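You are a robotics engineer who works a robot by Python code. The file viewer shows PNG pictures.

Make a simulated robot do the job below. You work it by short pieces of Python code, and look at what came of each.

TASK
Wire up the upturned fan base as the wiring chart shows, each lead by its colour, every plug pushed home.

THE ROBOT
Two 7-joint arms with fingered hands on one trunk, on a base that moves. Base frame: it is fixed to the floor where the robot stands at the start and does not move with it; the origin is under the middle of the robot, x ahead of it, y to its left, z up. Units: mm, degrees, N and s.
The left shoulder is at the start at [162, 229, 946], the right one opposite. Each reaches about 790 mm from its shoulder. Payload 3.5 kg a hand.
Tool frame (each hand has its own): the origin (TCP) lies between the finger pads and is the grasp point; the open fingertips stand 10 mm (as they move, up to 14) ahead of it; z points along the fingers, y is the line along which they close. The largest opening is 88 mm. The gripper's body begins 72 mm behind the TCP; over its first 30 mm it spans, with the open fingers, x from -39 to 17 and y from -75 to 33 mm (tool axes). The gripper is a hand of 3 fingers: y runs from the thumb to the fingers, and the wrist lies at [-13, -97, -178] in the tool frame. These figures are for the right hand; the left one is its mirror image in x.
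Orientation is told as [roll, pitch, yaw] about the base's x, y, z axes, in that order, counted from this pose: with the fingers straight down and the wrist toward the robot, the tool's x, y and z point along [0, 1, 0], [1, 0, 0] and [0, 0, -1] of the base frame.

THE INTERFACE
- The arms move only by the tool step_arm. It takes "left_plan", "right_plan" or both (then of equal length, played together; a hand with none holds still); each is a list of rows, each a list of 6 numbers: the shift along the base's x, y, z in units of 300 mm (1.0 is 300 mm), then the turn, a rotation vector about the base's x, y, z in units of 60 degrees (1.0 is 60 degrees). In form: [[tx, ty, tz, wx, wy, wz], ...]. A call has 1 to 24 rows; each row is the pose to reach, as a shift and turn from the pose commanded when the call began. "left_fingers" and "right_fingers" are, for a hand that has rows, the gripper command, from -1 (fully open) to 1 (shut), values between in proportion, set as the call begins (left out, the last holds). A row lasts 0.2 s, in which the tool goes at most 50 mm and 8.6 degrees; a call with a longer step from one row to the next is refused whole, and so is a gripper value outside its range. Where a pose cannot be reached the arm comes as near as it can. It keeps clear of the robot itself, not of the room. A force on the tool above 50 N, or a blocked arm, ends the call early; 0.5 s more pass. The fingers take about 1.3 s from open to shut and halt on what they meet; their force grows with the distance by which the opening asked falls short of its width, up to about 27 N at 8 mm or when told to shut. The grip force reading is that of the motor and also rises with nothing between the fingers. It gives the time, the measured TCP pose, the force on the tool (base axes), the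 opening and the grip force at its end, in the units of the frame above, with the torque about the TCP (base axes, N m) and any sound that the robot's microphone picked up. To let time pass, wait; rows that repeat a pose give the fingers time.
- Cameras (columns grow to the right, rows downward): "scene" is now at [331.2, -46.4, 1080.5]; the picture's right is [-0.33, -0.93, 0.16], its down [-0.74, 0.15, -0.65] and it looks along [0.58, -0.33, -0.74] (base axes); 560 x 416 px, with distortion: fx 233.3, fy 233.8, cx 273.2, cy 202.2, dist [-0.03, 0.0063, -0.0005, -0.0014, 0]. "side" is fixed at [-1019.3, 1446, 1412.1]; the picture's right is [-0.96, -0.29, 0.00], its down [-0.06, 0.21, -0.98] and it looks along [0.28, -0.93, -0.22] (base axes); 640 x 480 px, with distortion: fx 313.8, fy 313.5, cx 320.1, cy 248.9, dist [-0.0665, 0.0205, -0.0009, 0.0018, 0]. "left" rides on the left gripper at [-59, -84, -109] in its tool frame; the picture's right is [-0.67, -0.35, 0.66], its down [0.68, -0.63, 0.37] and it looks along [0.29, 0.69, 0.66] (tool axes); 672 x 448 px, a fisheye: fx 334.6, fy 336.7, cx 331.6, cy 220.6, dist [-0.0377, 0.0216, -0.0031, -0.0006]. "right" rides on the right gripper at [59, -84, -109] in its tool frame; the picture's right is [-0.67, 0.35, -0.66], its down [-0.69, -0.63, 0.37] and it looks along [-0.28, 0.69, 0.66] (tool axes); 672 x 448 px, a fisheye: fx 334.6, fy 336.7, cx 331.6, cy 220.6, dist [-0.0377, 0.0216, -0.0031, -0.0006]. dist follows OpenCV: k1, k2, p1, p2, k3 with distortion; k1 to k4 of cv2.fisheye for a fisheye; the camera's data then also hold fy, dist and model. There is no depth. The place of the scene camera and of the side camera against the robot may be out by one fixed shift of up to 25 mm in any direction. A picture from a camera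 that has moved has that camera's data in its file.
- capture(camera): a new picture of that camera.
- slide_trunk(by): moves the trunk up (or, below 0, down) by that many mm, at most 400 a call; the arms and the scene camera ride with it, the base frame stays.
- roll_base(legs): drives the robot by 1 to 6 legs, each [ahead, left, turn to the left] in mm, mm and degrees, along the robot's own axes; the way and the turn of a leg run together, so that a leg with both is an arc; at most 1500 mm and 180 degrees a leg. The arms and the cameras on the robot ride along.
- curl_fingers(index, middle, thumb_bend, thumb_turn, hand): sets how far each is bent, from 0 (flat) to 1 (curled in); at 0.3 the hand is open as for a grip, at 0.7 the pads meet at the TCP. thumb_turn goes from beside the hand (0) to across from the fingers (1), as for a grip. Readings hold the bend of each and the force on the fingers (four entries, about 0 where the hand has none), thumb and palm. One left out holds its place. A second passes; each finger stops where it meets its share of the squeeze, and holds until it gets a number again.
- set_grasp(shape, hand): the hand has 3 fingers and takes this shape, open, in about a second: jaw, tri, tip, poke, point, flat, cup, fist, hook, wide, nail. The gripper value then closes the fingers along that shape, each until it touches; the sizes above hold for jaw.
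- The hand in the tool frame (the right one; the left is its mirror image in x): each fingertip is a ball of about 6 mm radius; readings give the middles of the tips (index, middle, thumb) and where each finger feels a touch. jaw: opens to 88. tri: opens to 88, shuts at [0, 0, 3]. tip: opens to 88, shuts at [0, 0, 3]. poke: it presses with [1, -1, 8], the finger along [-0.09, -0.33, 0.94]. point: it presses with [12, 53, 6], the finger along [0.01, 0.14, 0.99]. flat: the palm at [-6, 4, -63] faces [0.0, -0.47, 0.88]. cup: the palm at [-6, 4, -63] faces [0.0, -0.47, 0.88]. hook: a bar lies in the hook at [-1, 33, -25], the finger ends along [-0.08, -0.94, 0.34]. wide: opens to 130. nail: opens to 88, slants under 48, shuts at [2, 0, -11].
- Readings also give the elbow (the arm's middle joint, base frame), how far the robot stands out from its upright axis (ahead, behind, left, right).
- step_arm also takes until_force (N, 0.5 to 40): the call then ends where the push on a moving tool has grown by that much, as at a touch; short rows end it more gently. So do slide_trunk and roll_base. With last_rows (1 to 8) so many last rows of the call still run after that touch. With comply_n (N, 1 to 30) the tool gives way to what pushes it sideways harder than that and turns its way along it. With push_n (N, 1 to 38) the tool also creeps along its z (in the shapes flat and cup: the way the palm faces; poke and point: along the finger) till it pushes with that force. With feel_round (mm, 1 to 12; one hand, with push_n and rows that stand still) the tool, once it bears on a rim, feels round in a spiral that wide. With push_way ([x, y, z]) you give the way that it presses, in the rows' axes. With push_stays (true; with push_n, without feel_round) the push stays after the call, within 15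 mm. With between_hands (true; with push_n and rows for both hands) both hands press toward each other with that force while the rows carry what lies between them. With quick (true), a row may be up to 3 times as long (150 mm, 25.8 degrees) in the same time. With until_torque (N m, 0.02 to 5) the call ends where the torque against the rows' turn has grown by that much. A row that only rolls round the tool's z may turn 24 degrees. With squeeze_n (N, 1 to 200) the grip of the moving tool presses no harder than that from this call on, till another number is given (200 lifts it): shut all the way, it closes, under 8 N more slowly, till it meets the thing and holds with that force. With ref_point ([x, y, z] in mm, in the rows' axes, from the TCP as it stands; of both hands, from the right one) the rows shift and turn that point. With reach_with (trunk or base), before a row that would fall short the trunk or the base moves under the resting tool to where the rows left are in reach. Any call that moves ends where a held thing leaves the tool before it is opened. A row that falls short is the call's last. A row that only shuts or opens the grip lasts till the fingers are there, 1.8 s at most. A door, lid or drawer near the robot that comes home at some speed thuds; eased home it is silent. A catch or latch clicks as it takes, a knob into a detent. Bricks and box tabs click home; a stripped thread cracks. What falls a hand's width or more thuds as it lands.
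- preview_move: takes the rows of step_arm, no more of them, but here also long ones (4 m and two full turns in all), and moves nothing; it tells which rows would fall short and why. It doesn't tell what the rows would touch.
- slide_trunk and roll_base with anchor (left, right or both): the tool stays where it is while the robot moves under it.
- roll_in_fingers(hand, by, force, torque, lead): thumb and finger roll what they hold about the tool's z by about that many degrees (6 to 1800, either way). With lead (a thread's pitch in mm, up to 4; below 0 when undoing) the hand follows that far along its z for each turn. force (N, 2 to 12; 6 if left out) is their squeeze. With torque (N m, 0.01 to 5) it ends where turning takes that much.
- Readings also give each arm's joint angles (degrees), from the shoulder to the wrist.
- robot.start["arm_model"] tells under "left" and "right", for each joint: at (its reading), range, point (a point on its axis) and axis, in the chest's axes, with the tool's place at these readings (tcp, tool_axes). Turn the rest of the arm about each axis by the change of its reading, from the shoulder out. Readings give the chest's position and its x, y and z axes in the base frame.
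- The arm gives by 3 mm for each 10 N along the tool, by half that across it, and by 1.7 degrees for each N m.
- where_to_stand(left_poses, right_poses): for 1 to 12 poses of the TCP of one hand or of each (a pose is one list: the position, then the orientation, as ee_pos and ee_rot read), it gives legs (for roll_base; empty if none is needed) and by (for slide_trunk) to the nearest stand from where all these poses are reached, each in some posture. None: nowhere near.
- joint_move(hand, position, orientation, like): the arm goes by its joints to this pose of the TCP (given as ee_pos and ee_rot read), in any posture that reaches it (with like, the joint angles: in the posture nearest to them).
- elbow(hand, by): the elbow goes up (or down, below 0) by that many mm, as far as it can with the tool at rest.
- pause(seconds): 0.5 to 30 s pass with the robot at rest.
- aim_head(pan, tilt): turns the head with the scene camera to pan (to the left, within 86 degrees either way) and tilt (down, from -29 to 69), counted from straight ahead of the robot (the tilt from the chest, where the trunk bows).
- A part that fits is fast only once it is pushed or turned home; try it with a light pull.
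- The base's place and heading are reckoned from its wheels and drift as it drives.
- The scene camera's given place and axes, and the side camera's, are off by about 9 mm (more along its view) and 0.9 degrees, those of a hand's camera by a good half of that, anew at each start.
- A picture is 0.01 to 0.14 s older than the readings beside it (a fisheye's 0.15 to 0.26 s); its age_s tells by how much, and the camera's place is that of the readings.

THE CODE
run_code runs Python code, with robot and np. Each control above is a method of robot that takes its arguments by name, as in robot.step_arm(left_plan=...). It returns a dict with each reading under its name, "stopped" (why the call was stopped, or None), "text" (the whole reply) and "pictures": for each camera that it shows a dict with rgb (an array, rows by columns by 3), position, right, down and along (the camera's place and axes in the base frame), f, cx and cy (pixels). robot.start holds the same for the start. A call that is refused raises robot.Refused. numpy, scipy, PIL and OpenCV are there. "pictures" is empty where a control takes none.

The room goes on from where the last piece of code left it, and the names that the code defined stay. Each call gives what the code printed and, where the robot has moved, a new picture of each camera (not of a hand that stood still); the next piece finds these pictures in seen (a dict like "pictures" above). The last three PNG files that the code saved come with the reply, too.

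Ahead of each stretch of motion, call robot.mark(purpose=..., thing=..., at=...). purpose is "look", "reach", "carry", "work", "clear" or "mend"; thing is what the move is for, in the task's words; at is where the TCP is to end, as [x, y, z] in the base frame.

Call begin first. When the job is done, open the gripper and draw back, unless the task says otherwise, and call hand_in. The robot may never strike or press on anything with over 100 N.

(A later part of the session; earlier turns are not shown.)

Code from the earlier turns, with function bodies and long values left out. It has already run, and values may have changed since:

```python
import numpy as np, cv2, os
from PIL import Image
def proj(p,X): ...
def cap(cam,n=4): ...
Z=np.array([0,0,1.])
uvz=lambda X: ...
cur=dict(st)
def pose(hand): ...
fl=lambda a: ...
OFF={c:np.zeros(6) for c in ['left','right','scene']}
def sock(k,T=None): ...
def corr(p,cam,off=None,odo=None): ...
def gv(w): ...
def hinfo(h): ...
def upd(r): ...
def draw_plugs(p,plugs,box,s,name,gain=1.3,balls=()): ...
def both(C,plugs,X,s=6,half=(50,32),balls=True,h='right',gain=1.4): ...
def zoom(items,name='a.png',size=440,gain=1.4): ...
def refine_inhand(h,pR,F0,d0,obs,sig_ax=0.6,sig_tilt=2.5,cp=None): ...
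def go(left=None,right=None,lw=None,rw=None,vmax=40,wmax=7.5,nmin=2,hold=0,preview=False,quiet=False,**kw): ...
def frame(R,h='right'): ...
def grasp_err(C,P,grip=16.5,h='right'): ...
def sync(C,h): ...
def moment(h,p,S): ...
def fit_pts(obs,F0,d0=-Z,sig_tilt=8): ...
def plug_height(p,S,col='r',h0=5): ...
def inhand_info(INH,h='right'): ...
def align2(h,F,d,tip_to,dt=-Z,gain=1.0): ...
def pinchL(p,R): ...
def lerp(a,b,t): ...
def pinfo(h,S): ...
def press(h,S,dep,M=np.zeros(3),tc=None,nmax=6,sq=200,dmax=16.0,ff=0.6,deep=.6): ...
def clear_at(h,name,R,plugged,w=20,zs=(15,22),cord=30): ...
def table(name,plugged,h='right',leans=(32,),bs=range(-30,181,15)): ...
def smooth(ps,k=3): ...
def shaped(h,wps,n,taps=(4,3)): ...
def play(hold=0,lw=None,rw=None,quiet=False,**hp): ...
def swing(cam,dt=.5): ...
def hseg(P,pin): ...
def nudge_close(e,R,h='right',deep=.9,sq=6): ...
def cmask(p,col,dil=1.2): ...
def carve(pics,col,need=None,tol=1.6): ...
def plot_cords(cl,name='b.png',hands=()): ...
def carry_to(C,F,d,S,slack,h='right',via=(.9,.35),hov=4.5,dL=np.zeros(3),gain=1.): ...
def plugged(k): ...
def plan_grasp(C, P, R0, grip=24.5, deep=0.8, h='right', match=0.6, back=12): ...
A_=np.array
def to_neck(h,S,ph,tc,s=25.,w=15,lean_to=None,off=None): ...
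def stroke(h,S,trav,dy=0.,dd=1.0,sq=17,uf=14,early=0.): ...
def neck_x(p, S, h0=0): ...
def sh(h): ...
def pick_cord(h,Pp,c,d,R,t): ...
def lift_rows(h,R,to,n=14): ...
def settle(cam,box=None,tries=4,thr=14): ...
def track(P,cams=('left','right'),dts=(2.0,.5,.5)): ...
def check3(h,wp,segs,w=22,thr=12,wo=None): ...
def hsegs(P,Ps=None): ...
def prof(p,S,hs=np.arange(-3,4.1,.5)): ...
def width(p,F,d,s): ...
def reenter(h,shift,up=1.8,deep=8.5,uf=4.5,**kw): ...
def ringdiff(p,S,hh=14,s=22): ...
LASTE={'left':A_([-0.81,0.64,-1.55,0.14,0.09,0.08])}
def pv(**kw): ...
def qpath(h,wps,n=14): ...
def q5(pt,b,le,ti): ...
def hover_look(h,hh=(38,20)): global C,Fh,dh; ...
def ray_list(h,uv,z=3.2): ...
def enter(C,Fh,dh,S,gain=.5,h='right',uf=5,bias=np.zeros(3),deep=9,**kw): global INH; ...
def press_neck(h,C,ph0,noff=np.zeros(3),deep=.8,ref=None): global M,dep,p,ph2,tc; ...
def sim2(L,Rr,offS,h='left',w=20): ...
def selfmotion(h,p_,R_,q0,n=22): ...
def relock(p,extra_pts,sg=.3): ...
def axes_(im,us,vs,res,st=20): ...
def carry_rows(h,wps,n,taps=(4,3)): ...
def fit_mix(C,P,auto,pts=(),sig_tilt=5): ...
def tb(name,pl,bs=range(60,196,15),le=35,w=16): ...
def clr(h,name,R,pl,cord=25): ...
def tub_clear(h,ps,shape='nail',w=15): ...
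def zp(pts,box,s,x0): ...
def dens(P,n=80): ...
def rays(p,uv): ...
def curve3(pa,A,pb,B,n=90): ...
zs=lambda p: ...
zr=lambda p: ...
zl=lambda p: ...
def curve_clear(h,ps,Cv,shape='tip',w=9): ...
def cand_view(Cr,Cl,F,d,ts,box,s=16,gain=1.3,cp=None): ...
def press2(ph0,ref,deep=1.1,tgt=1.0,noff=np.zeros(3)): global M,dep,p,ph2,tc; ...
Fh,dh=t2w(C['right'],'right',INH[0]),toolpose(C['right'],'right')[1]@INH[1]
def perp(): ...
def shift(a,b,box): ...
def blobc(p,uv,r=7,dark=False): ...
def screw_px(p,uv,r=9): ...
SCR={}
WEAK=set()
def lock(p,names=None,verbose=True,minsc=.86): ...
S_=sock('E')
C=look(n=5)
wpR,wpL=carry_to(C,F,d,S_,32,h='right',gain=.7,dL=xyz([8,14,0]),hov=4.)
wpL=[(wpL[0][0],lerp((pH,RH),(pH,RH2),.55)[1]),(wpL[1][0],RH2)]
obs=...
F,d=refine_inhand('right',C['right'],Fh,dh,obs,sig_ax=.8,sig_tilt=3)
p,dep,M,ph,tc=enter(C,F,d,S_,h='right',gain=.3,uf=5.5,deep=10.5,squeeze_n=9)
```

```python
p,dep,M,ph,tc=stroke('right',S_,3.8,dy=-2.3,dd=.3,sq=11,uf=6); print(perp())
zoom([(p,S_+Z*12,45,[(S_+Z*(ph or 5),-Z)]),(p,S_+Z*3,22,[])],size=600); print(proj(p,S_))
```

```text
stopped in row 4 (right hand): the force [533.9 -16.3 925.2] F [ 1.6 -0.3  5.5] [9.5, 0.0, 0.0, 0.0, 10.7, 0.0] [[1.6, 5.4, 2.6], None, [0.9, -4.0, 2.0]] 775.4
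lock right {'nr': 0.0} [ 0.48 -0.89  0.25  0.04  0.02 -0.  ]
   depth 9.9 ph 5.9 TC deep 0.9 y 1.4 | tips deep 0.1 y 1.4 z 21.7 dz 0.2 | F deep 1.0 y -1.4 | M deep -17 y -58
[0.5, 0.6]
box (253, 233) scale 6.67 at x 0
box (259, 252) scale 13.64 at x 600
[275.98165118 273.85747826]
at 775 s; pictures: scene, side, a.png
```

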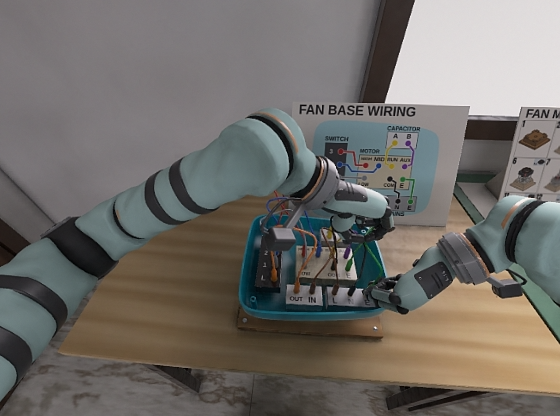

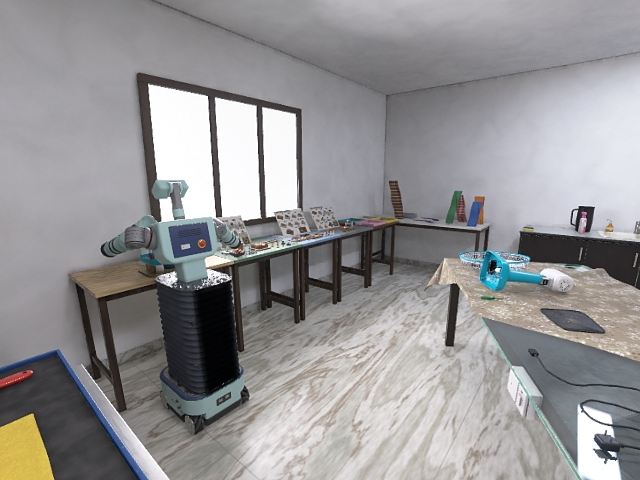

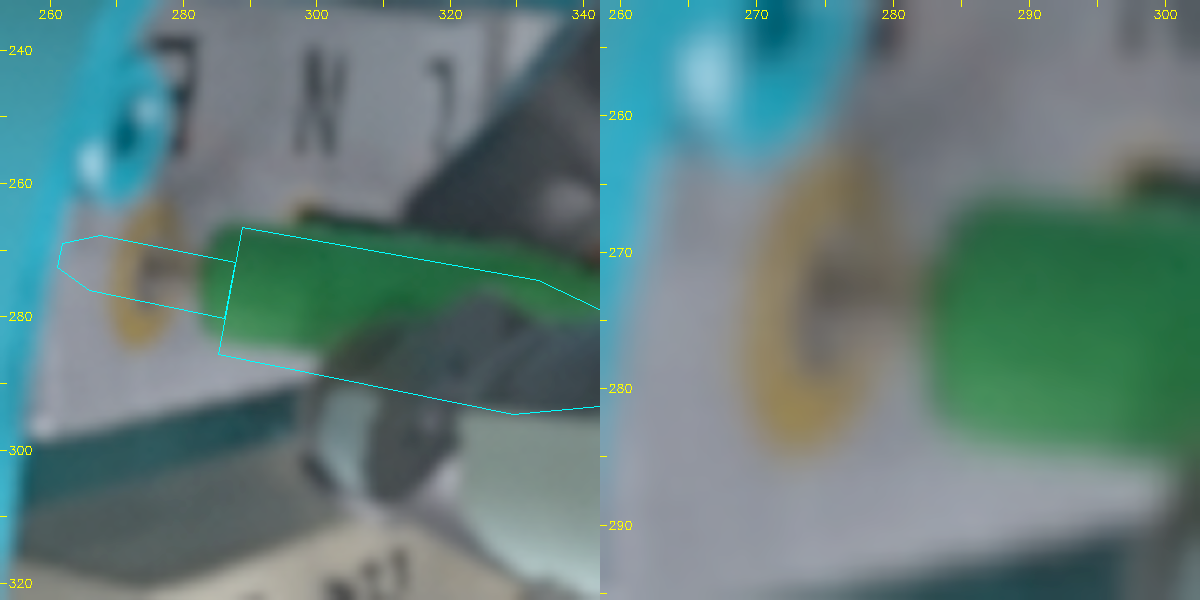

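```python
ph=6.3
C=to_neck('right',S_,ph,tc,w=14)
C['left']=corr(cap('left',6),'left',OFF['left']+A_([-0.18,0.69,-0.2,-0.02,0,0.01]))
print(proj(C['right'],S_))
both(C,[(S_+Z*ph,-Z)],S_+Z*(ph+12),half=(48,32),gain=1.4)
```

```text
right uvz [535.2 -18.3 934.9] rot [-37.2, -1.6, 112.2] F [ 0.5  0.3 -0.4] w 12.6 gf 0.1 q [ 37.  56. -15. 127. 132. -90. -61.] el [ 368. -354.  964.]
lock right {'nr': 0.0} [ 0.39 -0.62  0.19  0.04  0.02 -0.  ]
lock left 0 rms 0.00 [-0.29 -0.72  0.14  0.03 -0.01 -0.01]
err lean 0.2 fingers 0.9 up -1.7 tips [0.  0.1 3.3]
[258.15048855 267.19225325]
at 778 s; pictures: scene, right, side, a.png
```

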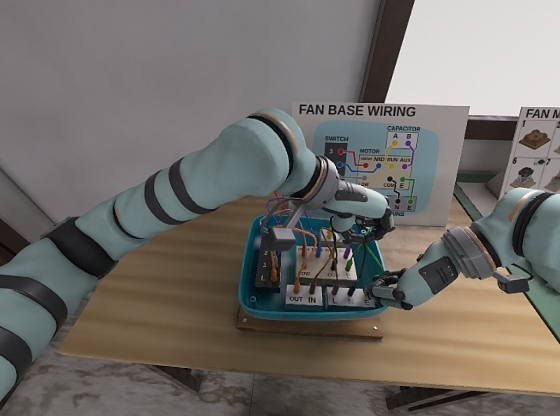

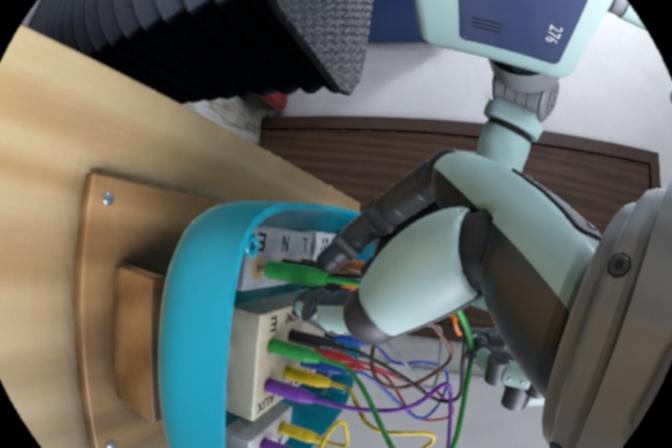

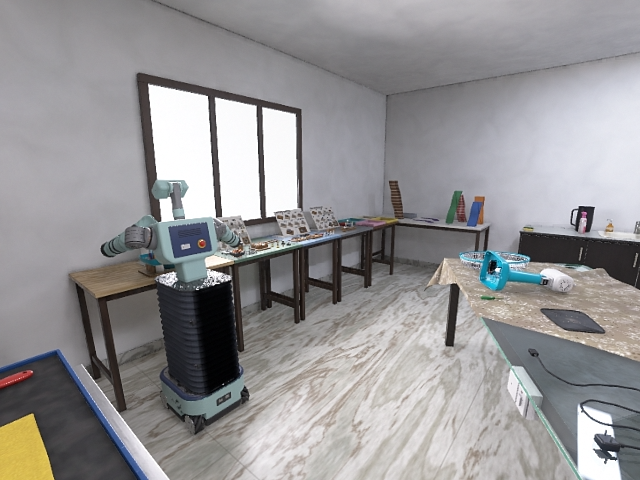

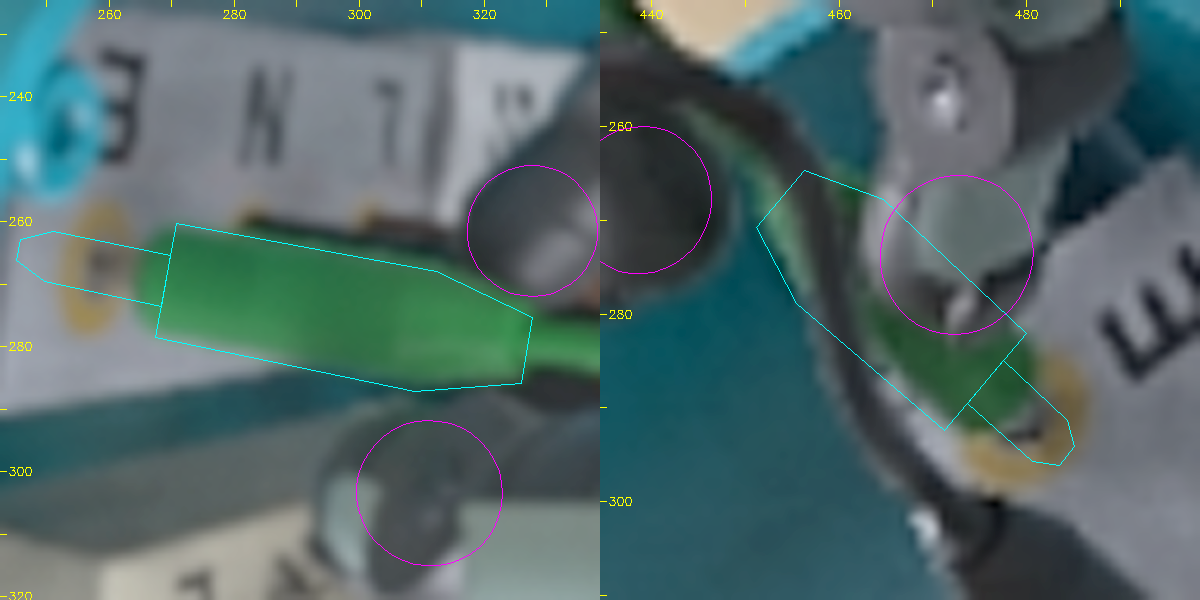

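```python
e=grasp_err(C,(S_+Z*ph,-Z),25,'right'); Rn=pose('right')[1]
nudge_close(e,Rn,'right',deep=.9)
p,dep,M,ph2,tc=pinfo('right',S_); print('perp',perp())
C['right']=p; C['left']=corr(cap('left',6),'left',OFF['left']+A_([-0.18,0.69,-0.2,-0.02,0,0.01]))
both(C,[(S_+Z*ph,-Z)],S_+Z*(ph+12),half=(48,32),gain=1.4)
```

```text
err lean 0.2 fingers 0.9 up -1.7 tips [0.  0.1 3.3]
{'grip_width': 0.8, 'grip_force': 5.8, 'finger forces': [6.7, 0.0, 0.0, 0.1, 5.1, 0.0], 'fingertips': [[0.5, 7.2, 4.6], [-6.7, -2.4, -44.0], [-0.1, -8.8, 2.0]], 'touch': [[1.4, 2.9, 4.4], None, [1.3, -4.0, 3.3]]}
lock right {'nr': 0.0} [ 0.98 -0.39  0.68  0.03  0.03 -0.  ]
   depth -0.5 ph 6.2 TC deep 0.9 y 0.3 | tips deep 1.0 y -0.5 z 32.0 dz 2.0 | F deep 0.2 y 0.3 | M deep 26 y -27
perp [0.8, 0.3]
at 780 s; pictures: scene, right, side, a.png
```

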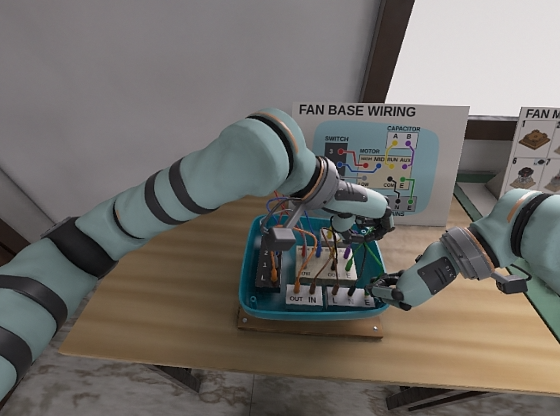

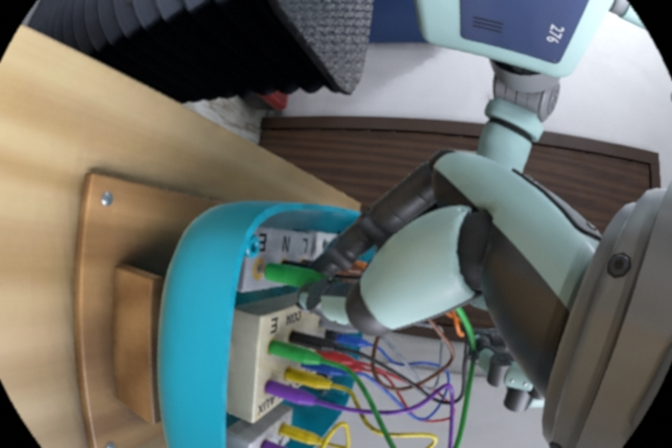

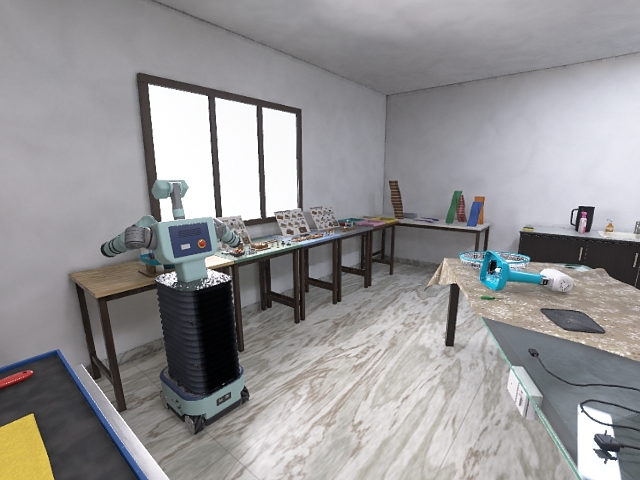

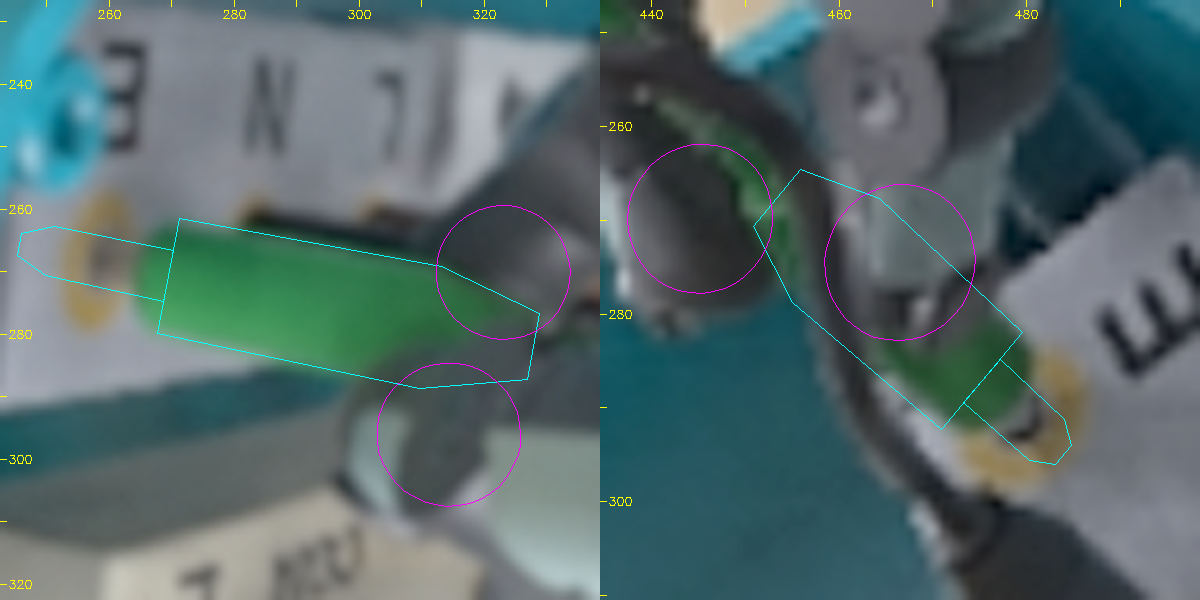

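```python
p,dep,M,ph2,tc=stroke('right',S_,ph+9,dy=0,dd=.5,early=0,sq=17,uf=13); print(perp())
prof(p,S_,np.arange(-1.5,2.6,.5)); prof(p,sock('ME'),np.arange(-1.5,2.6,.5))
zoom([(p,S_+Z*15,50,[(S_,-Z)]),(p,S_+Z*3,22,[]),(p,sock('ME')+Z*3,22,[])],size=600)
```

```text
stopped in row 6 (right hand): the force [537.9 -11.2 926.4] F [5.  6.8 2.7] [0.1, 0.0, 0.0, 0.0, 0.1, 0.1] None 781.5
lock right {'nr': 0.0} [ 0.26 -1.72 -0.01  0.05  0.02  0.01]
   depth 9.1 ph 3.8 TC deep 7.0 y 2.5 | tips deep 7.1 y 3.7 z 25.2 dz 7.5 | F deep 8.4 y 1.2 | M deep 259 y -58
Traceback (most recent call last):
  File "code447", line 1, in <module>
    p,dep,M,ph2,tc=stroke('right',S_,ph+9,dy=0,dd=.5,early=0,sq=17,uf=13); print(perp())
                                                                                 ~~~~^^
  File "code407", line 4, in perp
    R=pose('right')[1]; hl,y=frame(R); n=R.T@hl; t=A_(cur['right_fingertips']); tcx=cur['right_touch']
                                                                                    ~~~^^^^^^^^^^^^^^^
KeyError: 'right_touch'
at 781 s; pictures: scene, right, side
```

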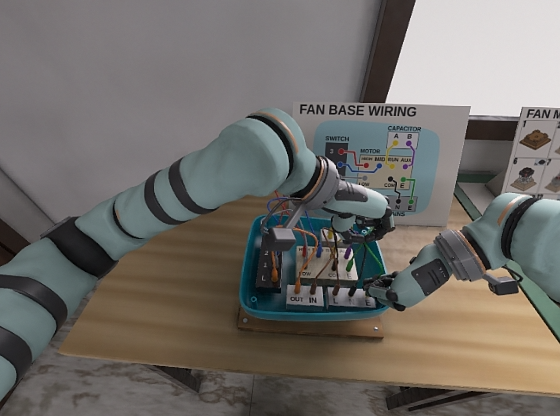

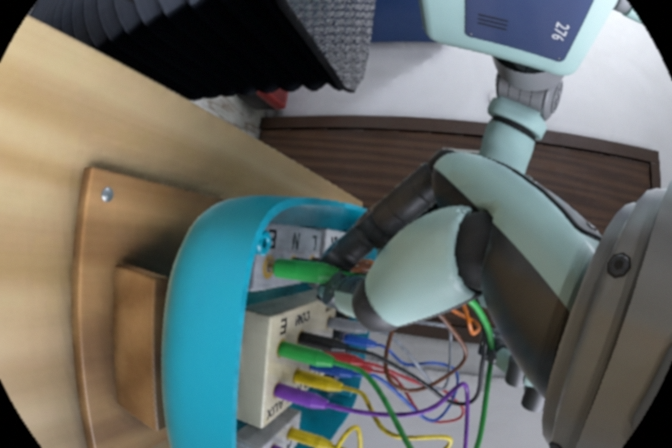

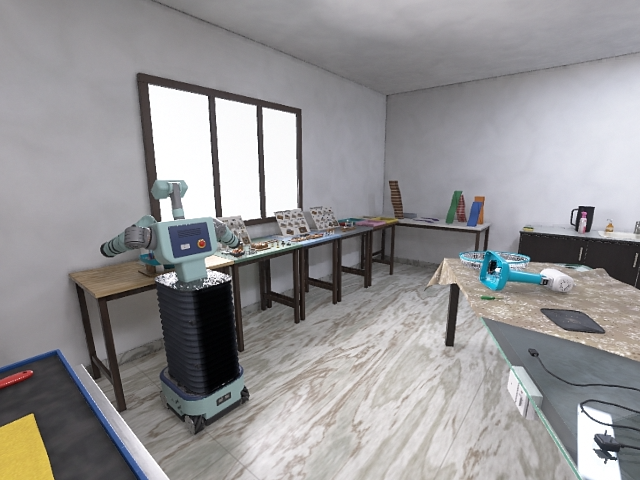

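```python
robot.mark(purpose='mend',thing='regrip the green plug in the mains socket E',at=fl(S_+Z*32))
print(cur['right_fingertips']); ph=3.8
cur['right_force']=fl(A_(cur['right_force'])*.4)
C=to_neck('right',S_,ph,tc,w=14,off=frame(pose('right')[1])[0]*.4)
C['left']=corr(cap('left',6),'left',OFF['left']+A_([-0.18,0.69,-0.2,-0.02,0,0.01]))
print(proj(C['right'],S_))
both(C,[(S_+Z*ph,-Z)],S_+Z*(ph+12),half=(48,32),gain=1.4)
```

```text
[[2.0, 2.8, 3.1], [-7.8, -1.9, -48.9], [-5.0, -0.2, -1.1]]
right uvz [534.4 -18.8 930.8] rot [-37.4, -1.7, 112.1] F [-0.2  0.6 -0.2] w 16.6 gf 0.1 q [ 36.  57. -15. 127. 132. -90. -62.] el [ 361. -358.  966.]
lock right {'nr': 0.0} [ 0.65 -0.83  0.38  0.04  0.03 -0.  ]
lock left 0 rms 0.00 [-0.29 -0.72  0.14  0.03 -0.01 -0.01]
err lean -1.5 fingers 0.2 up -0.6 tips [0.3 0.1 1.8]
[264.56066369 271.89502357]
at 784 s; pictures: scene, right, side, a.png
```

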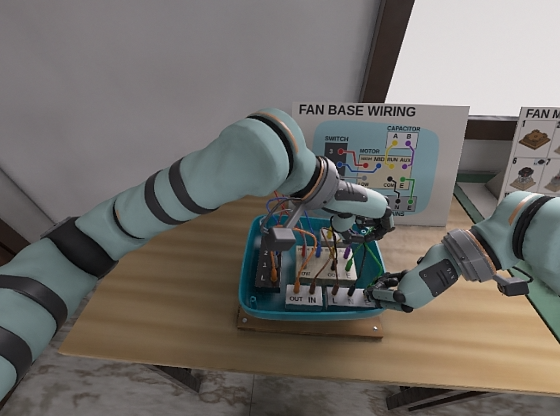

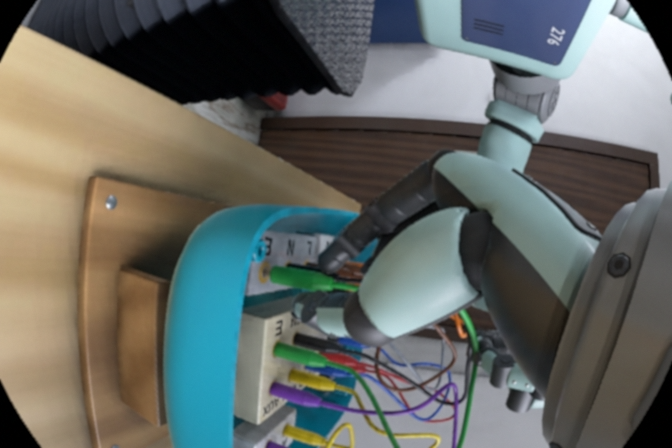

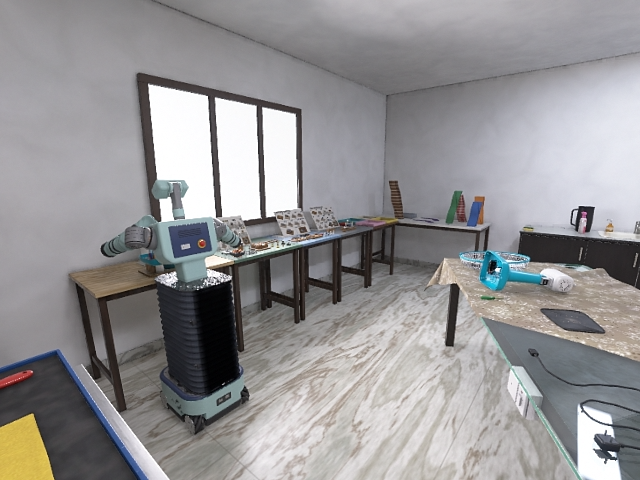

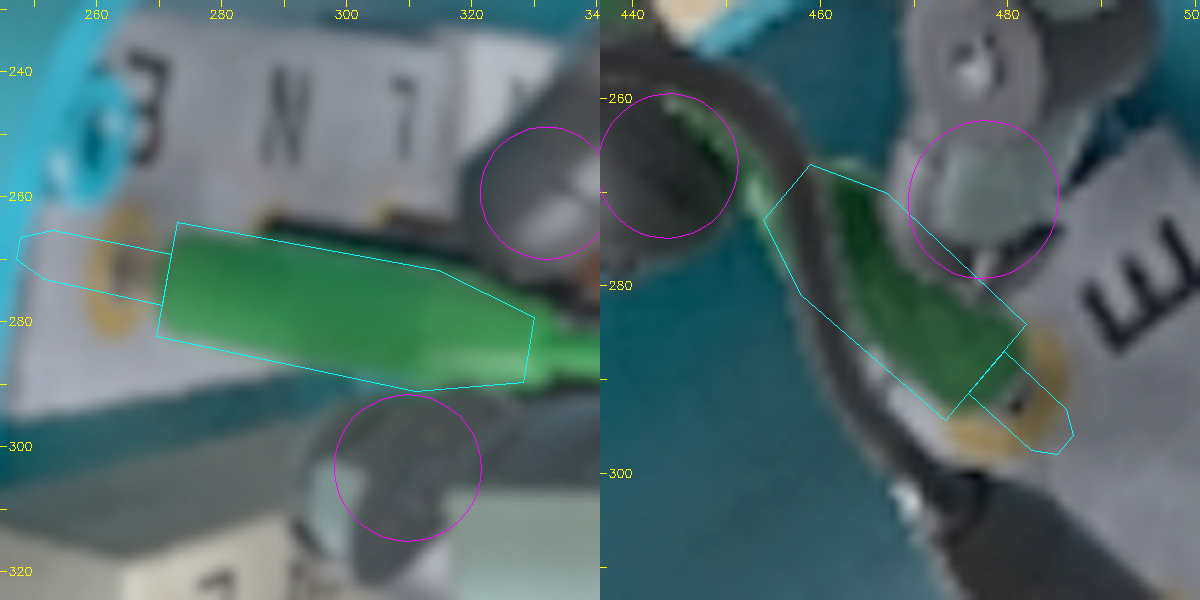

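```python
C['right']=lock(corr(cap('right',8),'right')); C['right']['det']={}; LASTE['right']=A_([.65,-.83,.38,.04,.03,0])
C['right']=relock(C['right'],[(S_,A_([263.8,271.7])),(SCR['nr'],screw_px(C['right'],proj(C['right'],SCR['nr'])))])
hl,y=frame(pose('right')[1]); ims=[]
for lean in (0,1.2,2.4):
    d=-(Z*31+hl*lean); d/=np.linalg.norm(d); F=S_-d*5.8
    ims.append(cv2.resize(draw_plugs(C['left'],[(F,d)],(444,256,492,304),12,None,1.7),(576,576)))
Image.fromarray(np.hstack(ims)).save('b.png')
d=-(Z*31+hl*1.2); d/=np.linalg.norm(d); F=S_-d*5.8
zoom([(C['right'],F-d*12,42,[(F,d)]),(C['scene'],F-d*10,14,[(F,d)])],size=700)
```

```text
lock right {'nr': 0.0} [ 0.65 -0.83  0.38  0.04  0.03 -0.  ]
relock [ 1.15 -0.86 -0.15  0.02  0.01 -0.01] {'x': [-0.0, 0.0]}
Traceback (most recent call last):
  File "code449", line 9, in <module>
    zoom([(C['right'],F-d*12,42,[(F,d)]),(C['scene'],F-d*10,14,[(F,d)])],size=700)
                                          ~^^^^^^^^^
KeyError: 'scene'
at 784 s; pictures: b.png
```

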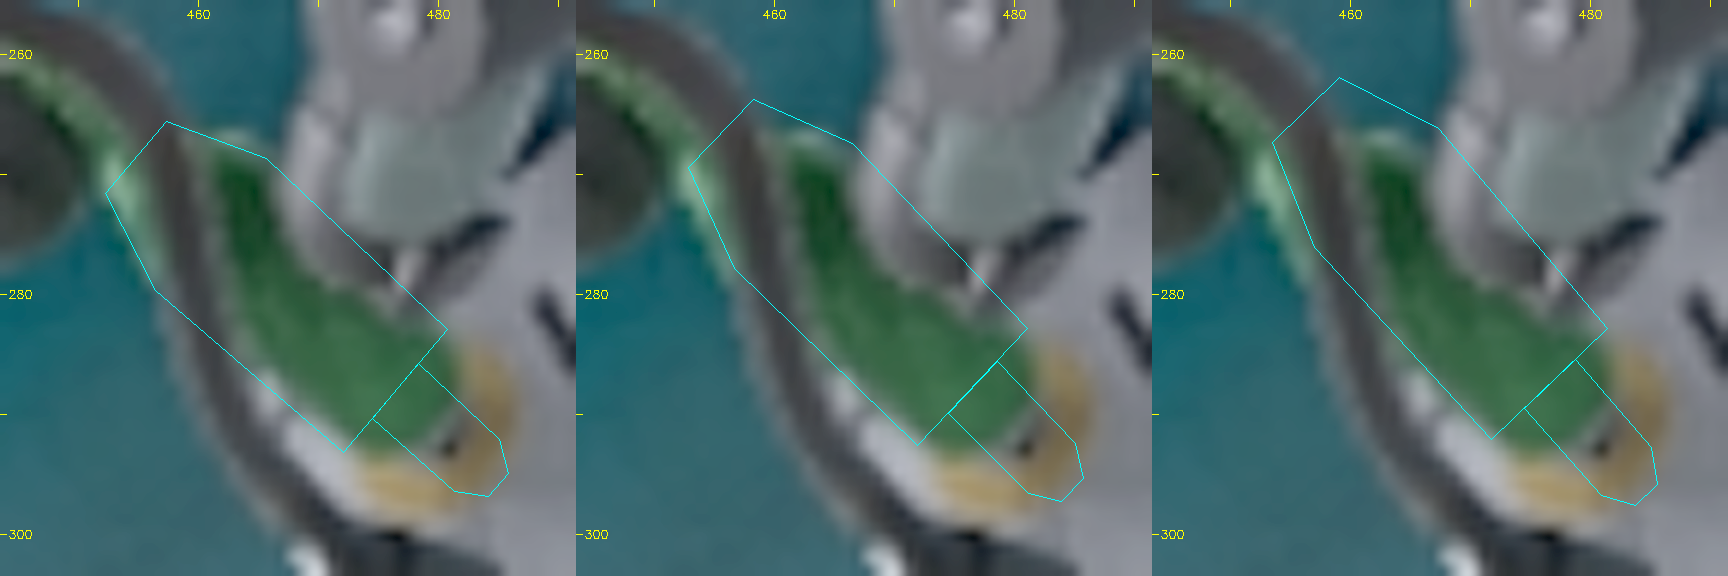

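```python
ph=5.7
e=grasp_err(C,(S_+Z*ph,-Z),25.3,'right'); Rn=pose('right')[1]
nudge_close(e,Rn,'right',deep=.15)
p,dep,M,ph2,tc=pinfo('right',S_); print('perp',perp())
C['right']=p; C['left']=corr(cap('left',6),'left',OFF['left']+A_([-0.18,0.69,-0.2,-0.02,0,0.01]))
both(C,[(S_+Z*ph,-Z)],S_+Z*(ph+12),half=(48,32),gain=1.4)
```

```text
err lean -1.8 fingers 0.5 up 0.9 tips [0.3 0.1 1.8]
{'grip_width': 5.1, 'grip_force': 5.8, 'finger forces': [5.0, 0.0, 0.0, 0.0, 4.6, 0.0], 'fingertips': [[2.1, 8.7, 2.9], [-7.7, -3.0, -45.3], [-0.2, -8.7, 1.1]], 'touch': [[1.7, 5.0, 3.6], None, [1.6, -3.0, 1.8]]}
lock right {'nr': 0.0} [ 0.63 -1.21  0.34  0.04  0.03  0.  ]
   depth 0.7 ph 5.1 TC deep -0.0 y 0.1 | tips deep -1.3 y 0.1 z 31.3 dz 2.3 | F deep 0.0 y 0.1 | M deep -22 y -30
perp [-0.7, 1.0]
at 786 s; pictures: scene, right, side, a.png
```

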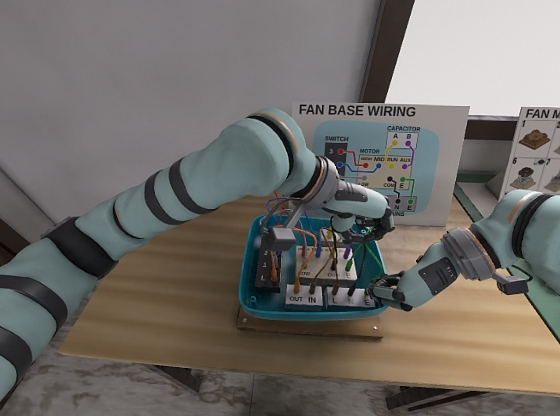

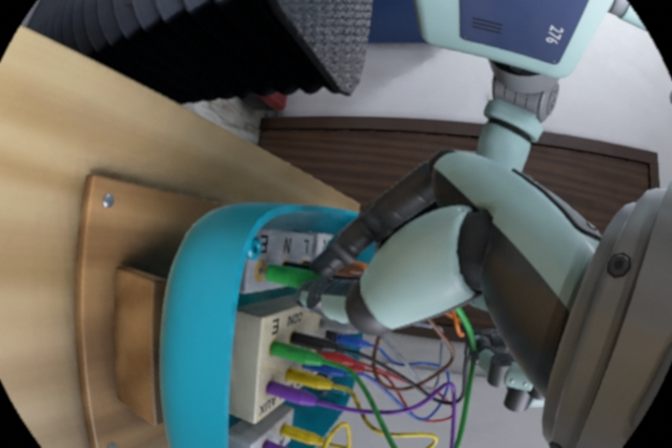

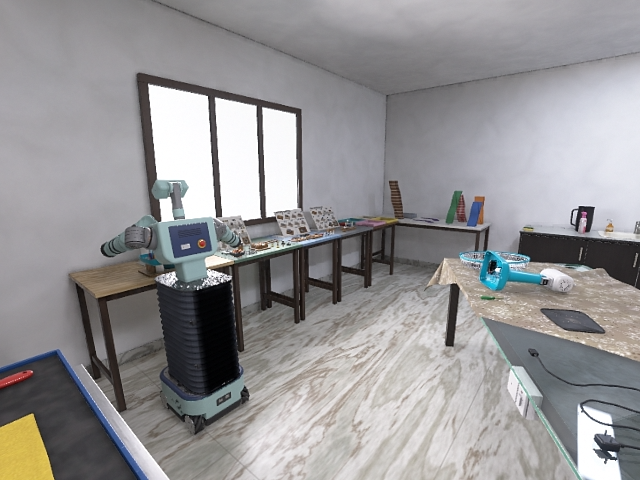

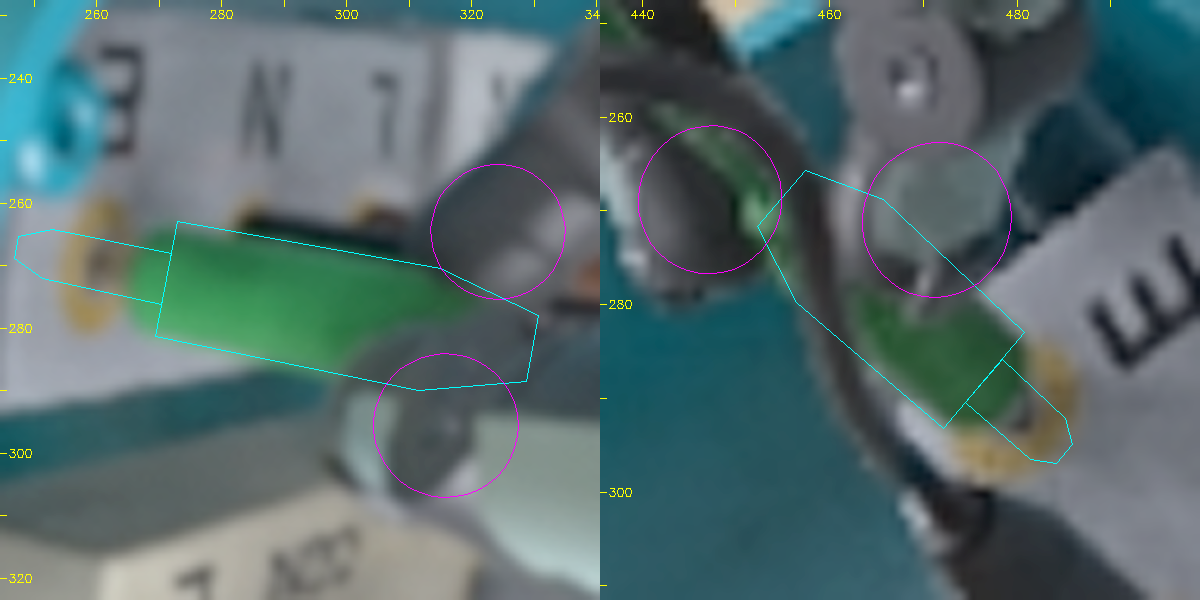

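```python
hl,y=frame(pose('right')[1]); dv=-hl*1.0-Z*.3
rows=[fl(np.r_[dv*t/300,0,0,0]) for t in (0,.3,1,1)]
r=upd(robot.step_arm(right_plan=rows,right_fingers=gv(12),squeeze_n=6)); hinfo('right')
r=upd(robot.step_arm(right_plan=[[0]*6]*3,right_fingers=1,squeeze_n=6)); hinfo('right')
p,dep,M,ph2,tc=pinfo('right',S_); print('perp',perp())
C['right']=p; C['left']=corr(cap('left',6),'left',OFF['left']+A_([-0.18,0.69,-0.2,-0.02,0,0.01]))
both(C,[(S_+Z*5.2,-Z)],S_+Z*(ph+12),half=(48,32),gain=1.4)
```

```text
{'grip_width': 13.2, 'grip_force': 0.1, 'finger forces': [0.0, 0.1, 0.1, 0.0, 0.1, 0.0], 'fingertips': [[1.1, 12.3, 3.5], [-7.3, -2.4, -40.8], [-0.3, -11.8, 2.0]], 'touch': None}
{'grip_width': 5.8, 'grip_force': 5.0, 'finger forces': [4.4, 0.0, 0.0, 0.0, 3.6, 0.0], 'fingertips': [[0.8, 6.7, 2.4], [-7.9, -3.0, -44.5], [0.5, -9.0, 1.7]], 'touch': [[2.6, 3.7, 4.4], None, [0.5, -5.2, 1.9]]}
lock right {'nr': 0.0} [ 0.21 -2.08 -0.07  0.05  0.02  0.01]
   depth 1.6 ph 4.9 TC deep 1.5 y 0.7 | tips deep 0.6 y -0.5 z 30.5 dz 0.3 | F deep 0.2 y 0.2 | M deep -3 y 33
perp [0.2, -0.1]
at 789 s; pictures: scene, side, a.png
```

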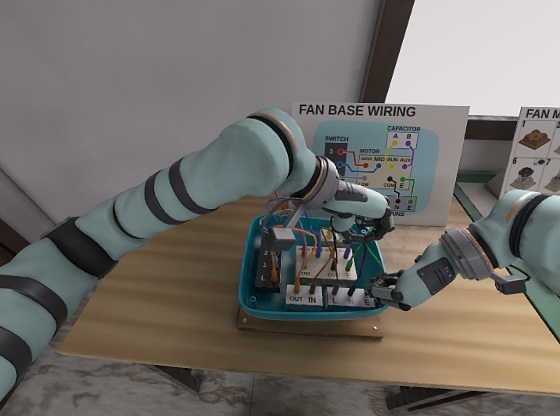

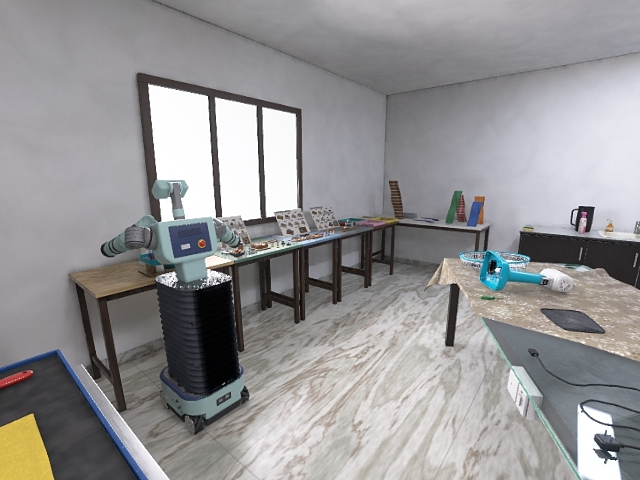

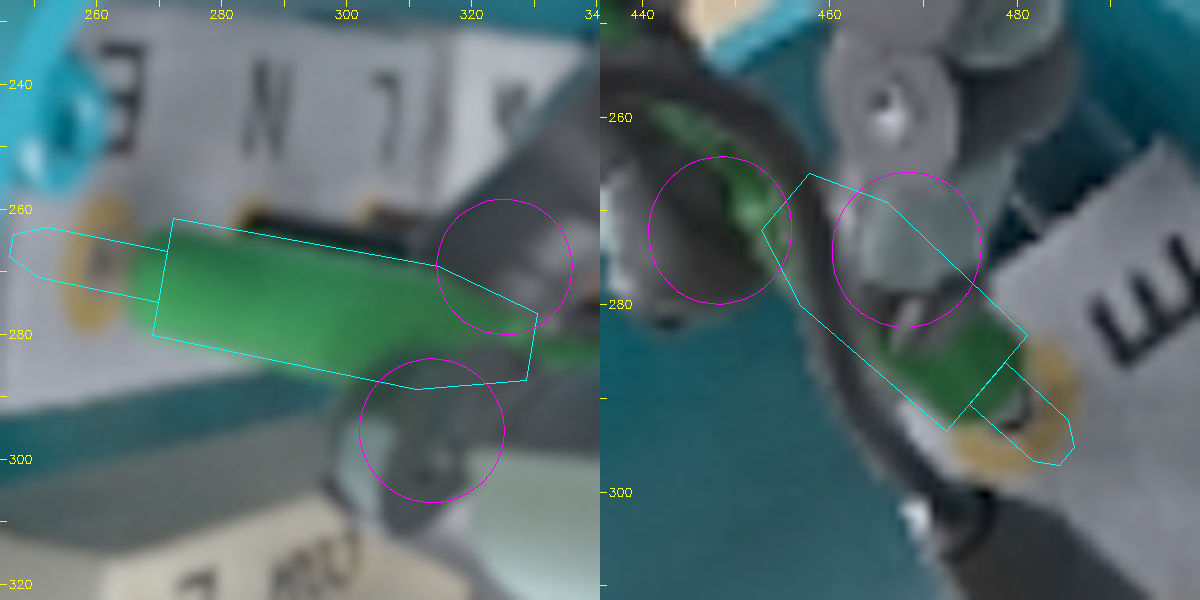

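```python
robot.mark(purpose='work',thing='push the green plug home in the mains socket E',at=fl(pose('right')[0]-Z*6))
p,dep,M,ph2,tc=stroke('right',S_,6,dy=.6,dd=0,early=-.3,sq=17,uf=11)
if 'right_touch' in cur: print(perp(),cur['right_fingertips'])
zoom([(p,S_+Z*15,50,[(S_,-Z)]),(p,S_+Z*3,22,[])],size=600)
```

```text
[534.9 -15.5 929.9] F [0.2 1.7 7.3] [17.1, 0.0, 0.0, 0.0, 14.8, 0.0] [[1.5, 2.9, 4.3], None, [-0.3, -4.8, 2.0]] 790.3
lock right {'nr': 0.0} [ 1.92 -0.72  1.4   0.04  0.05 -0.  ]
   depth 5.0 ph 2.3 TC deep 1.3 y 2.2 | tips deep 0.5 y 0.9 z 27.1 dz 2.7 | F deep 1.3 y 1.1 | M deep 59 y -27
[-1.5, 0.4] [[2.3, 5.9, 2.8], [-7.3, -1.3, -49.0], [-1.2, -8.4, 1.5]]
box (244, 228) scale 6.0 at x 0
box (249, 251) scale 13.64 at x 600
at 790 s; pictures: scene, right, side, a.png
```

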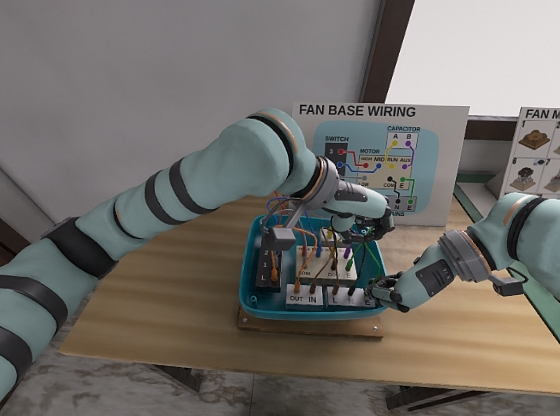

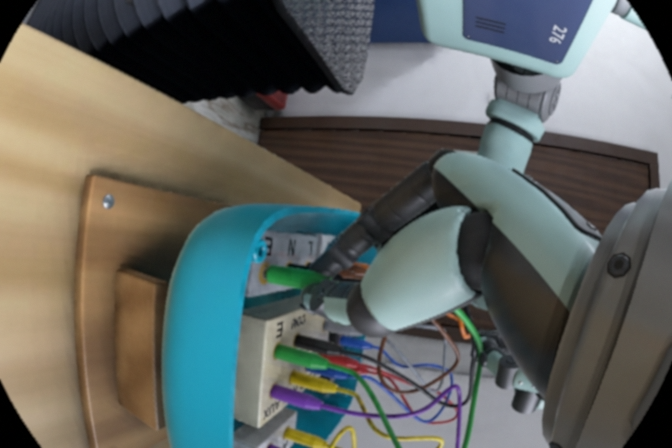

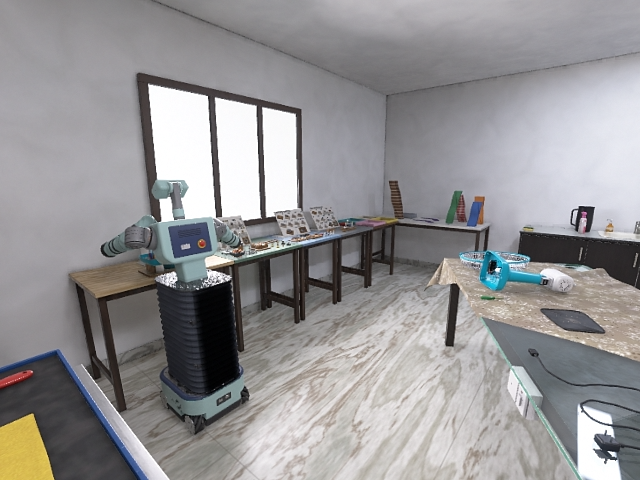

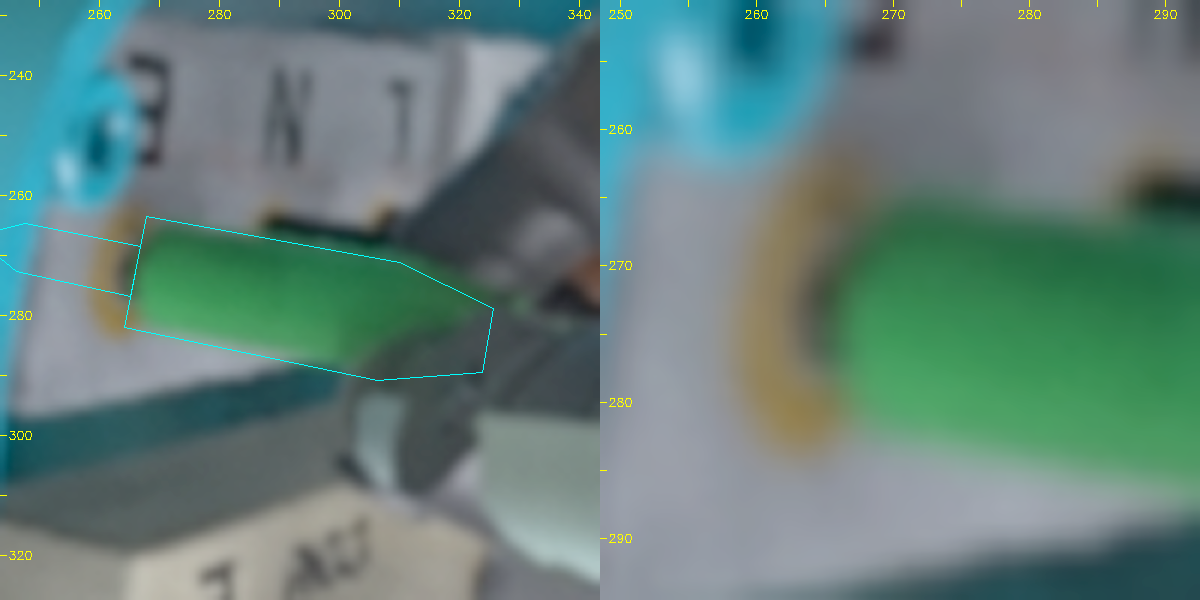

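```python
p,dep,M,ph2,tc=stroke('right',S_,7.5,dy=0,dd=0,early=-.1,sq=18,uf=7)
if 'right_touch' in cur: print(perp(),cur['right_fingertips'])
prof(p,S_,np.arange(-1.5,2.6,.5)); prof(p,sock('ME'),np.arange(-1.5,2.6,.5))
zoom([(p,S_+Z*15,50,[(S_,-Z)]),(p,S_+Z*3,22,[]),(p,sock('ME')+Z*3,22,[])],size=600)
```

```text
stopped in row 4 (right hand): the force [534.7 -15.8 926.9] F [1.2 1.5 5.2] [16.5, 0.1, 0.1, 0.0, 16.1, 0.0] [[1.8, 3.4, 4.4], None, [0.9, -3.9, 1.3]] 791.6
lock right {'nr': 0.0} [ 0.8  -0.54  0.52  0.04  0.03 -0.  ]
   depth 7.7 ph -0.1 TC deep 2.0 y 1.8 | tips deep 0.9 y 0.6 z 24.2 dz 2.2 | F deep 1.9 y 0.2 | M deep 14 y -29
[-1.4, 1.2] [[2.3, 5.9, 2.8], [-7.3, -1.3, -49.0], [-0.5, -8.2, 1.5]]
[(-1.5, (113, 120, 113)), (-1.0, (97, 108, 89)), (-0.5, (73, 96, 63)), (0.0, (48, 88, 45)), (0.5, (33, 91, 41)), (1.0, (29, 99, 44)), (1.5, (30, 106, 48)), (2.0, (31, 109, 50)), (2.5, (31, 112, 52))]
[(-1.5, (159, 156, 132)), (-1.0, (136, 135, 107)), (-0.5, (104, 111, 77)), (0.0, (69, 90, 50)), (0.5, (44, 81, 36)), (1.0, (34, 84, 36)), (1.5, (32, 90, 39)), (2.0, (32, 95, 43)), (2.5, (33, 100, 45))]
box (249, 227) scale 6.0 at x 0
box (254, 251) scale 13.64 at x 600
box (265, 330) scale 13.64 at x 1200
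at 792 s; pictures: scene, side, a.png
```

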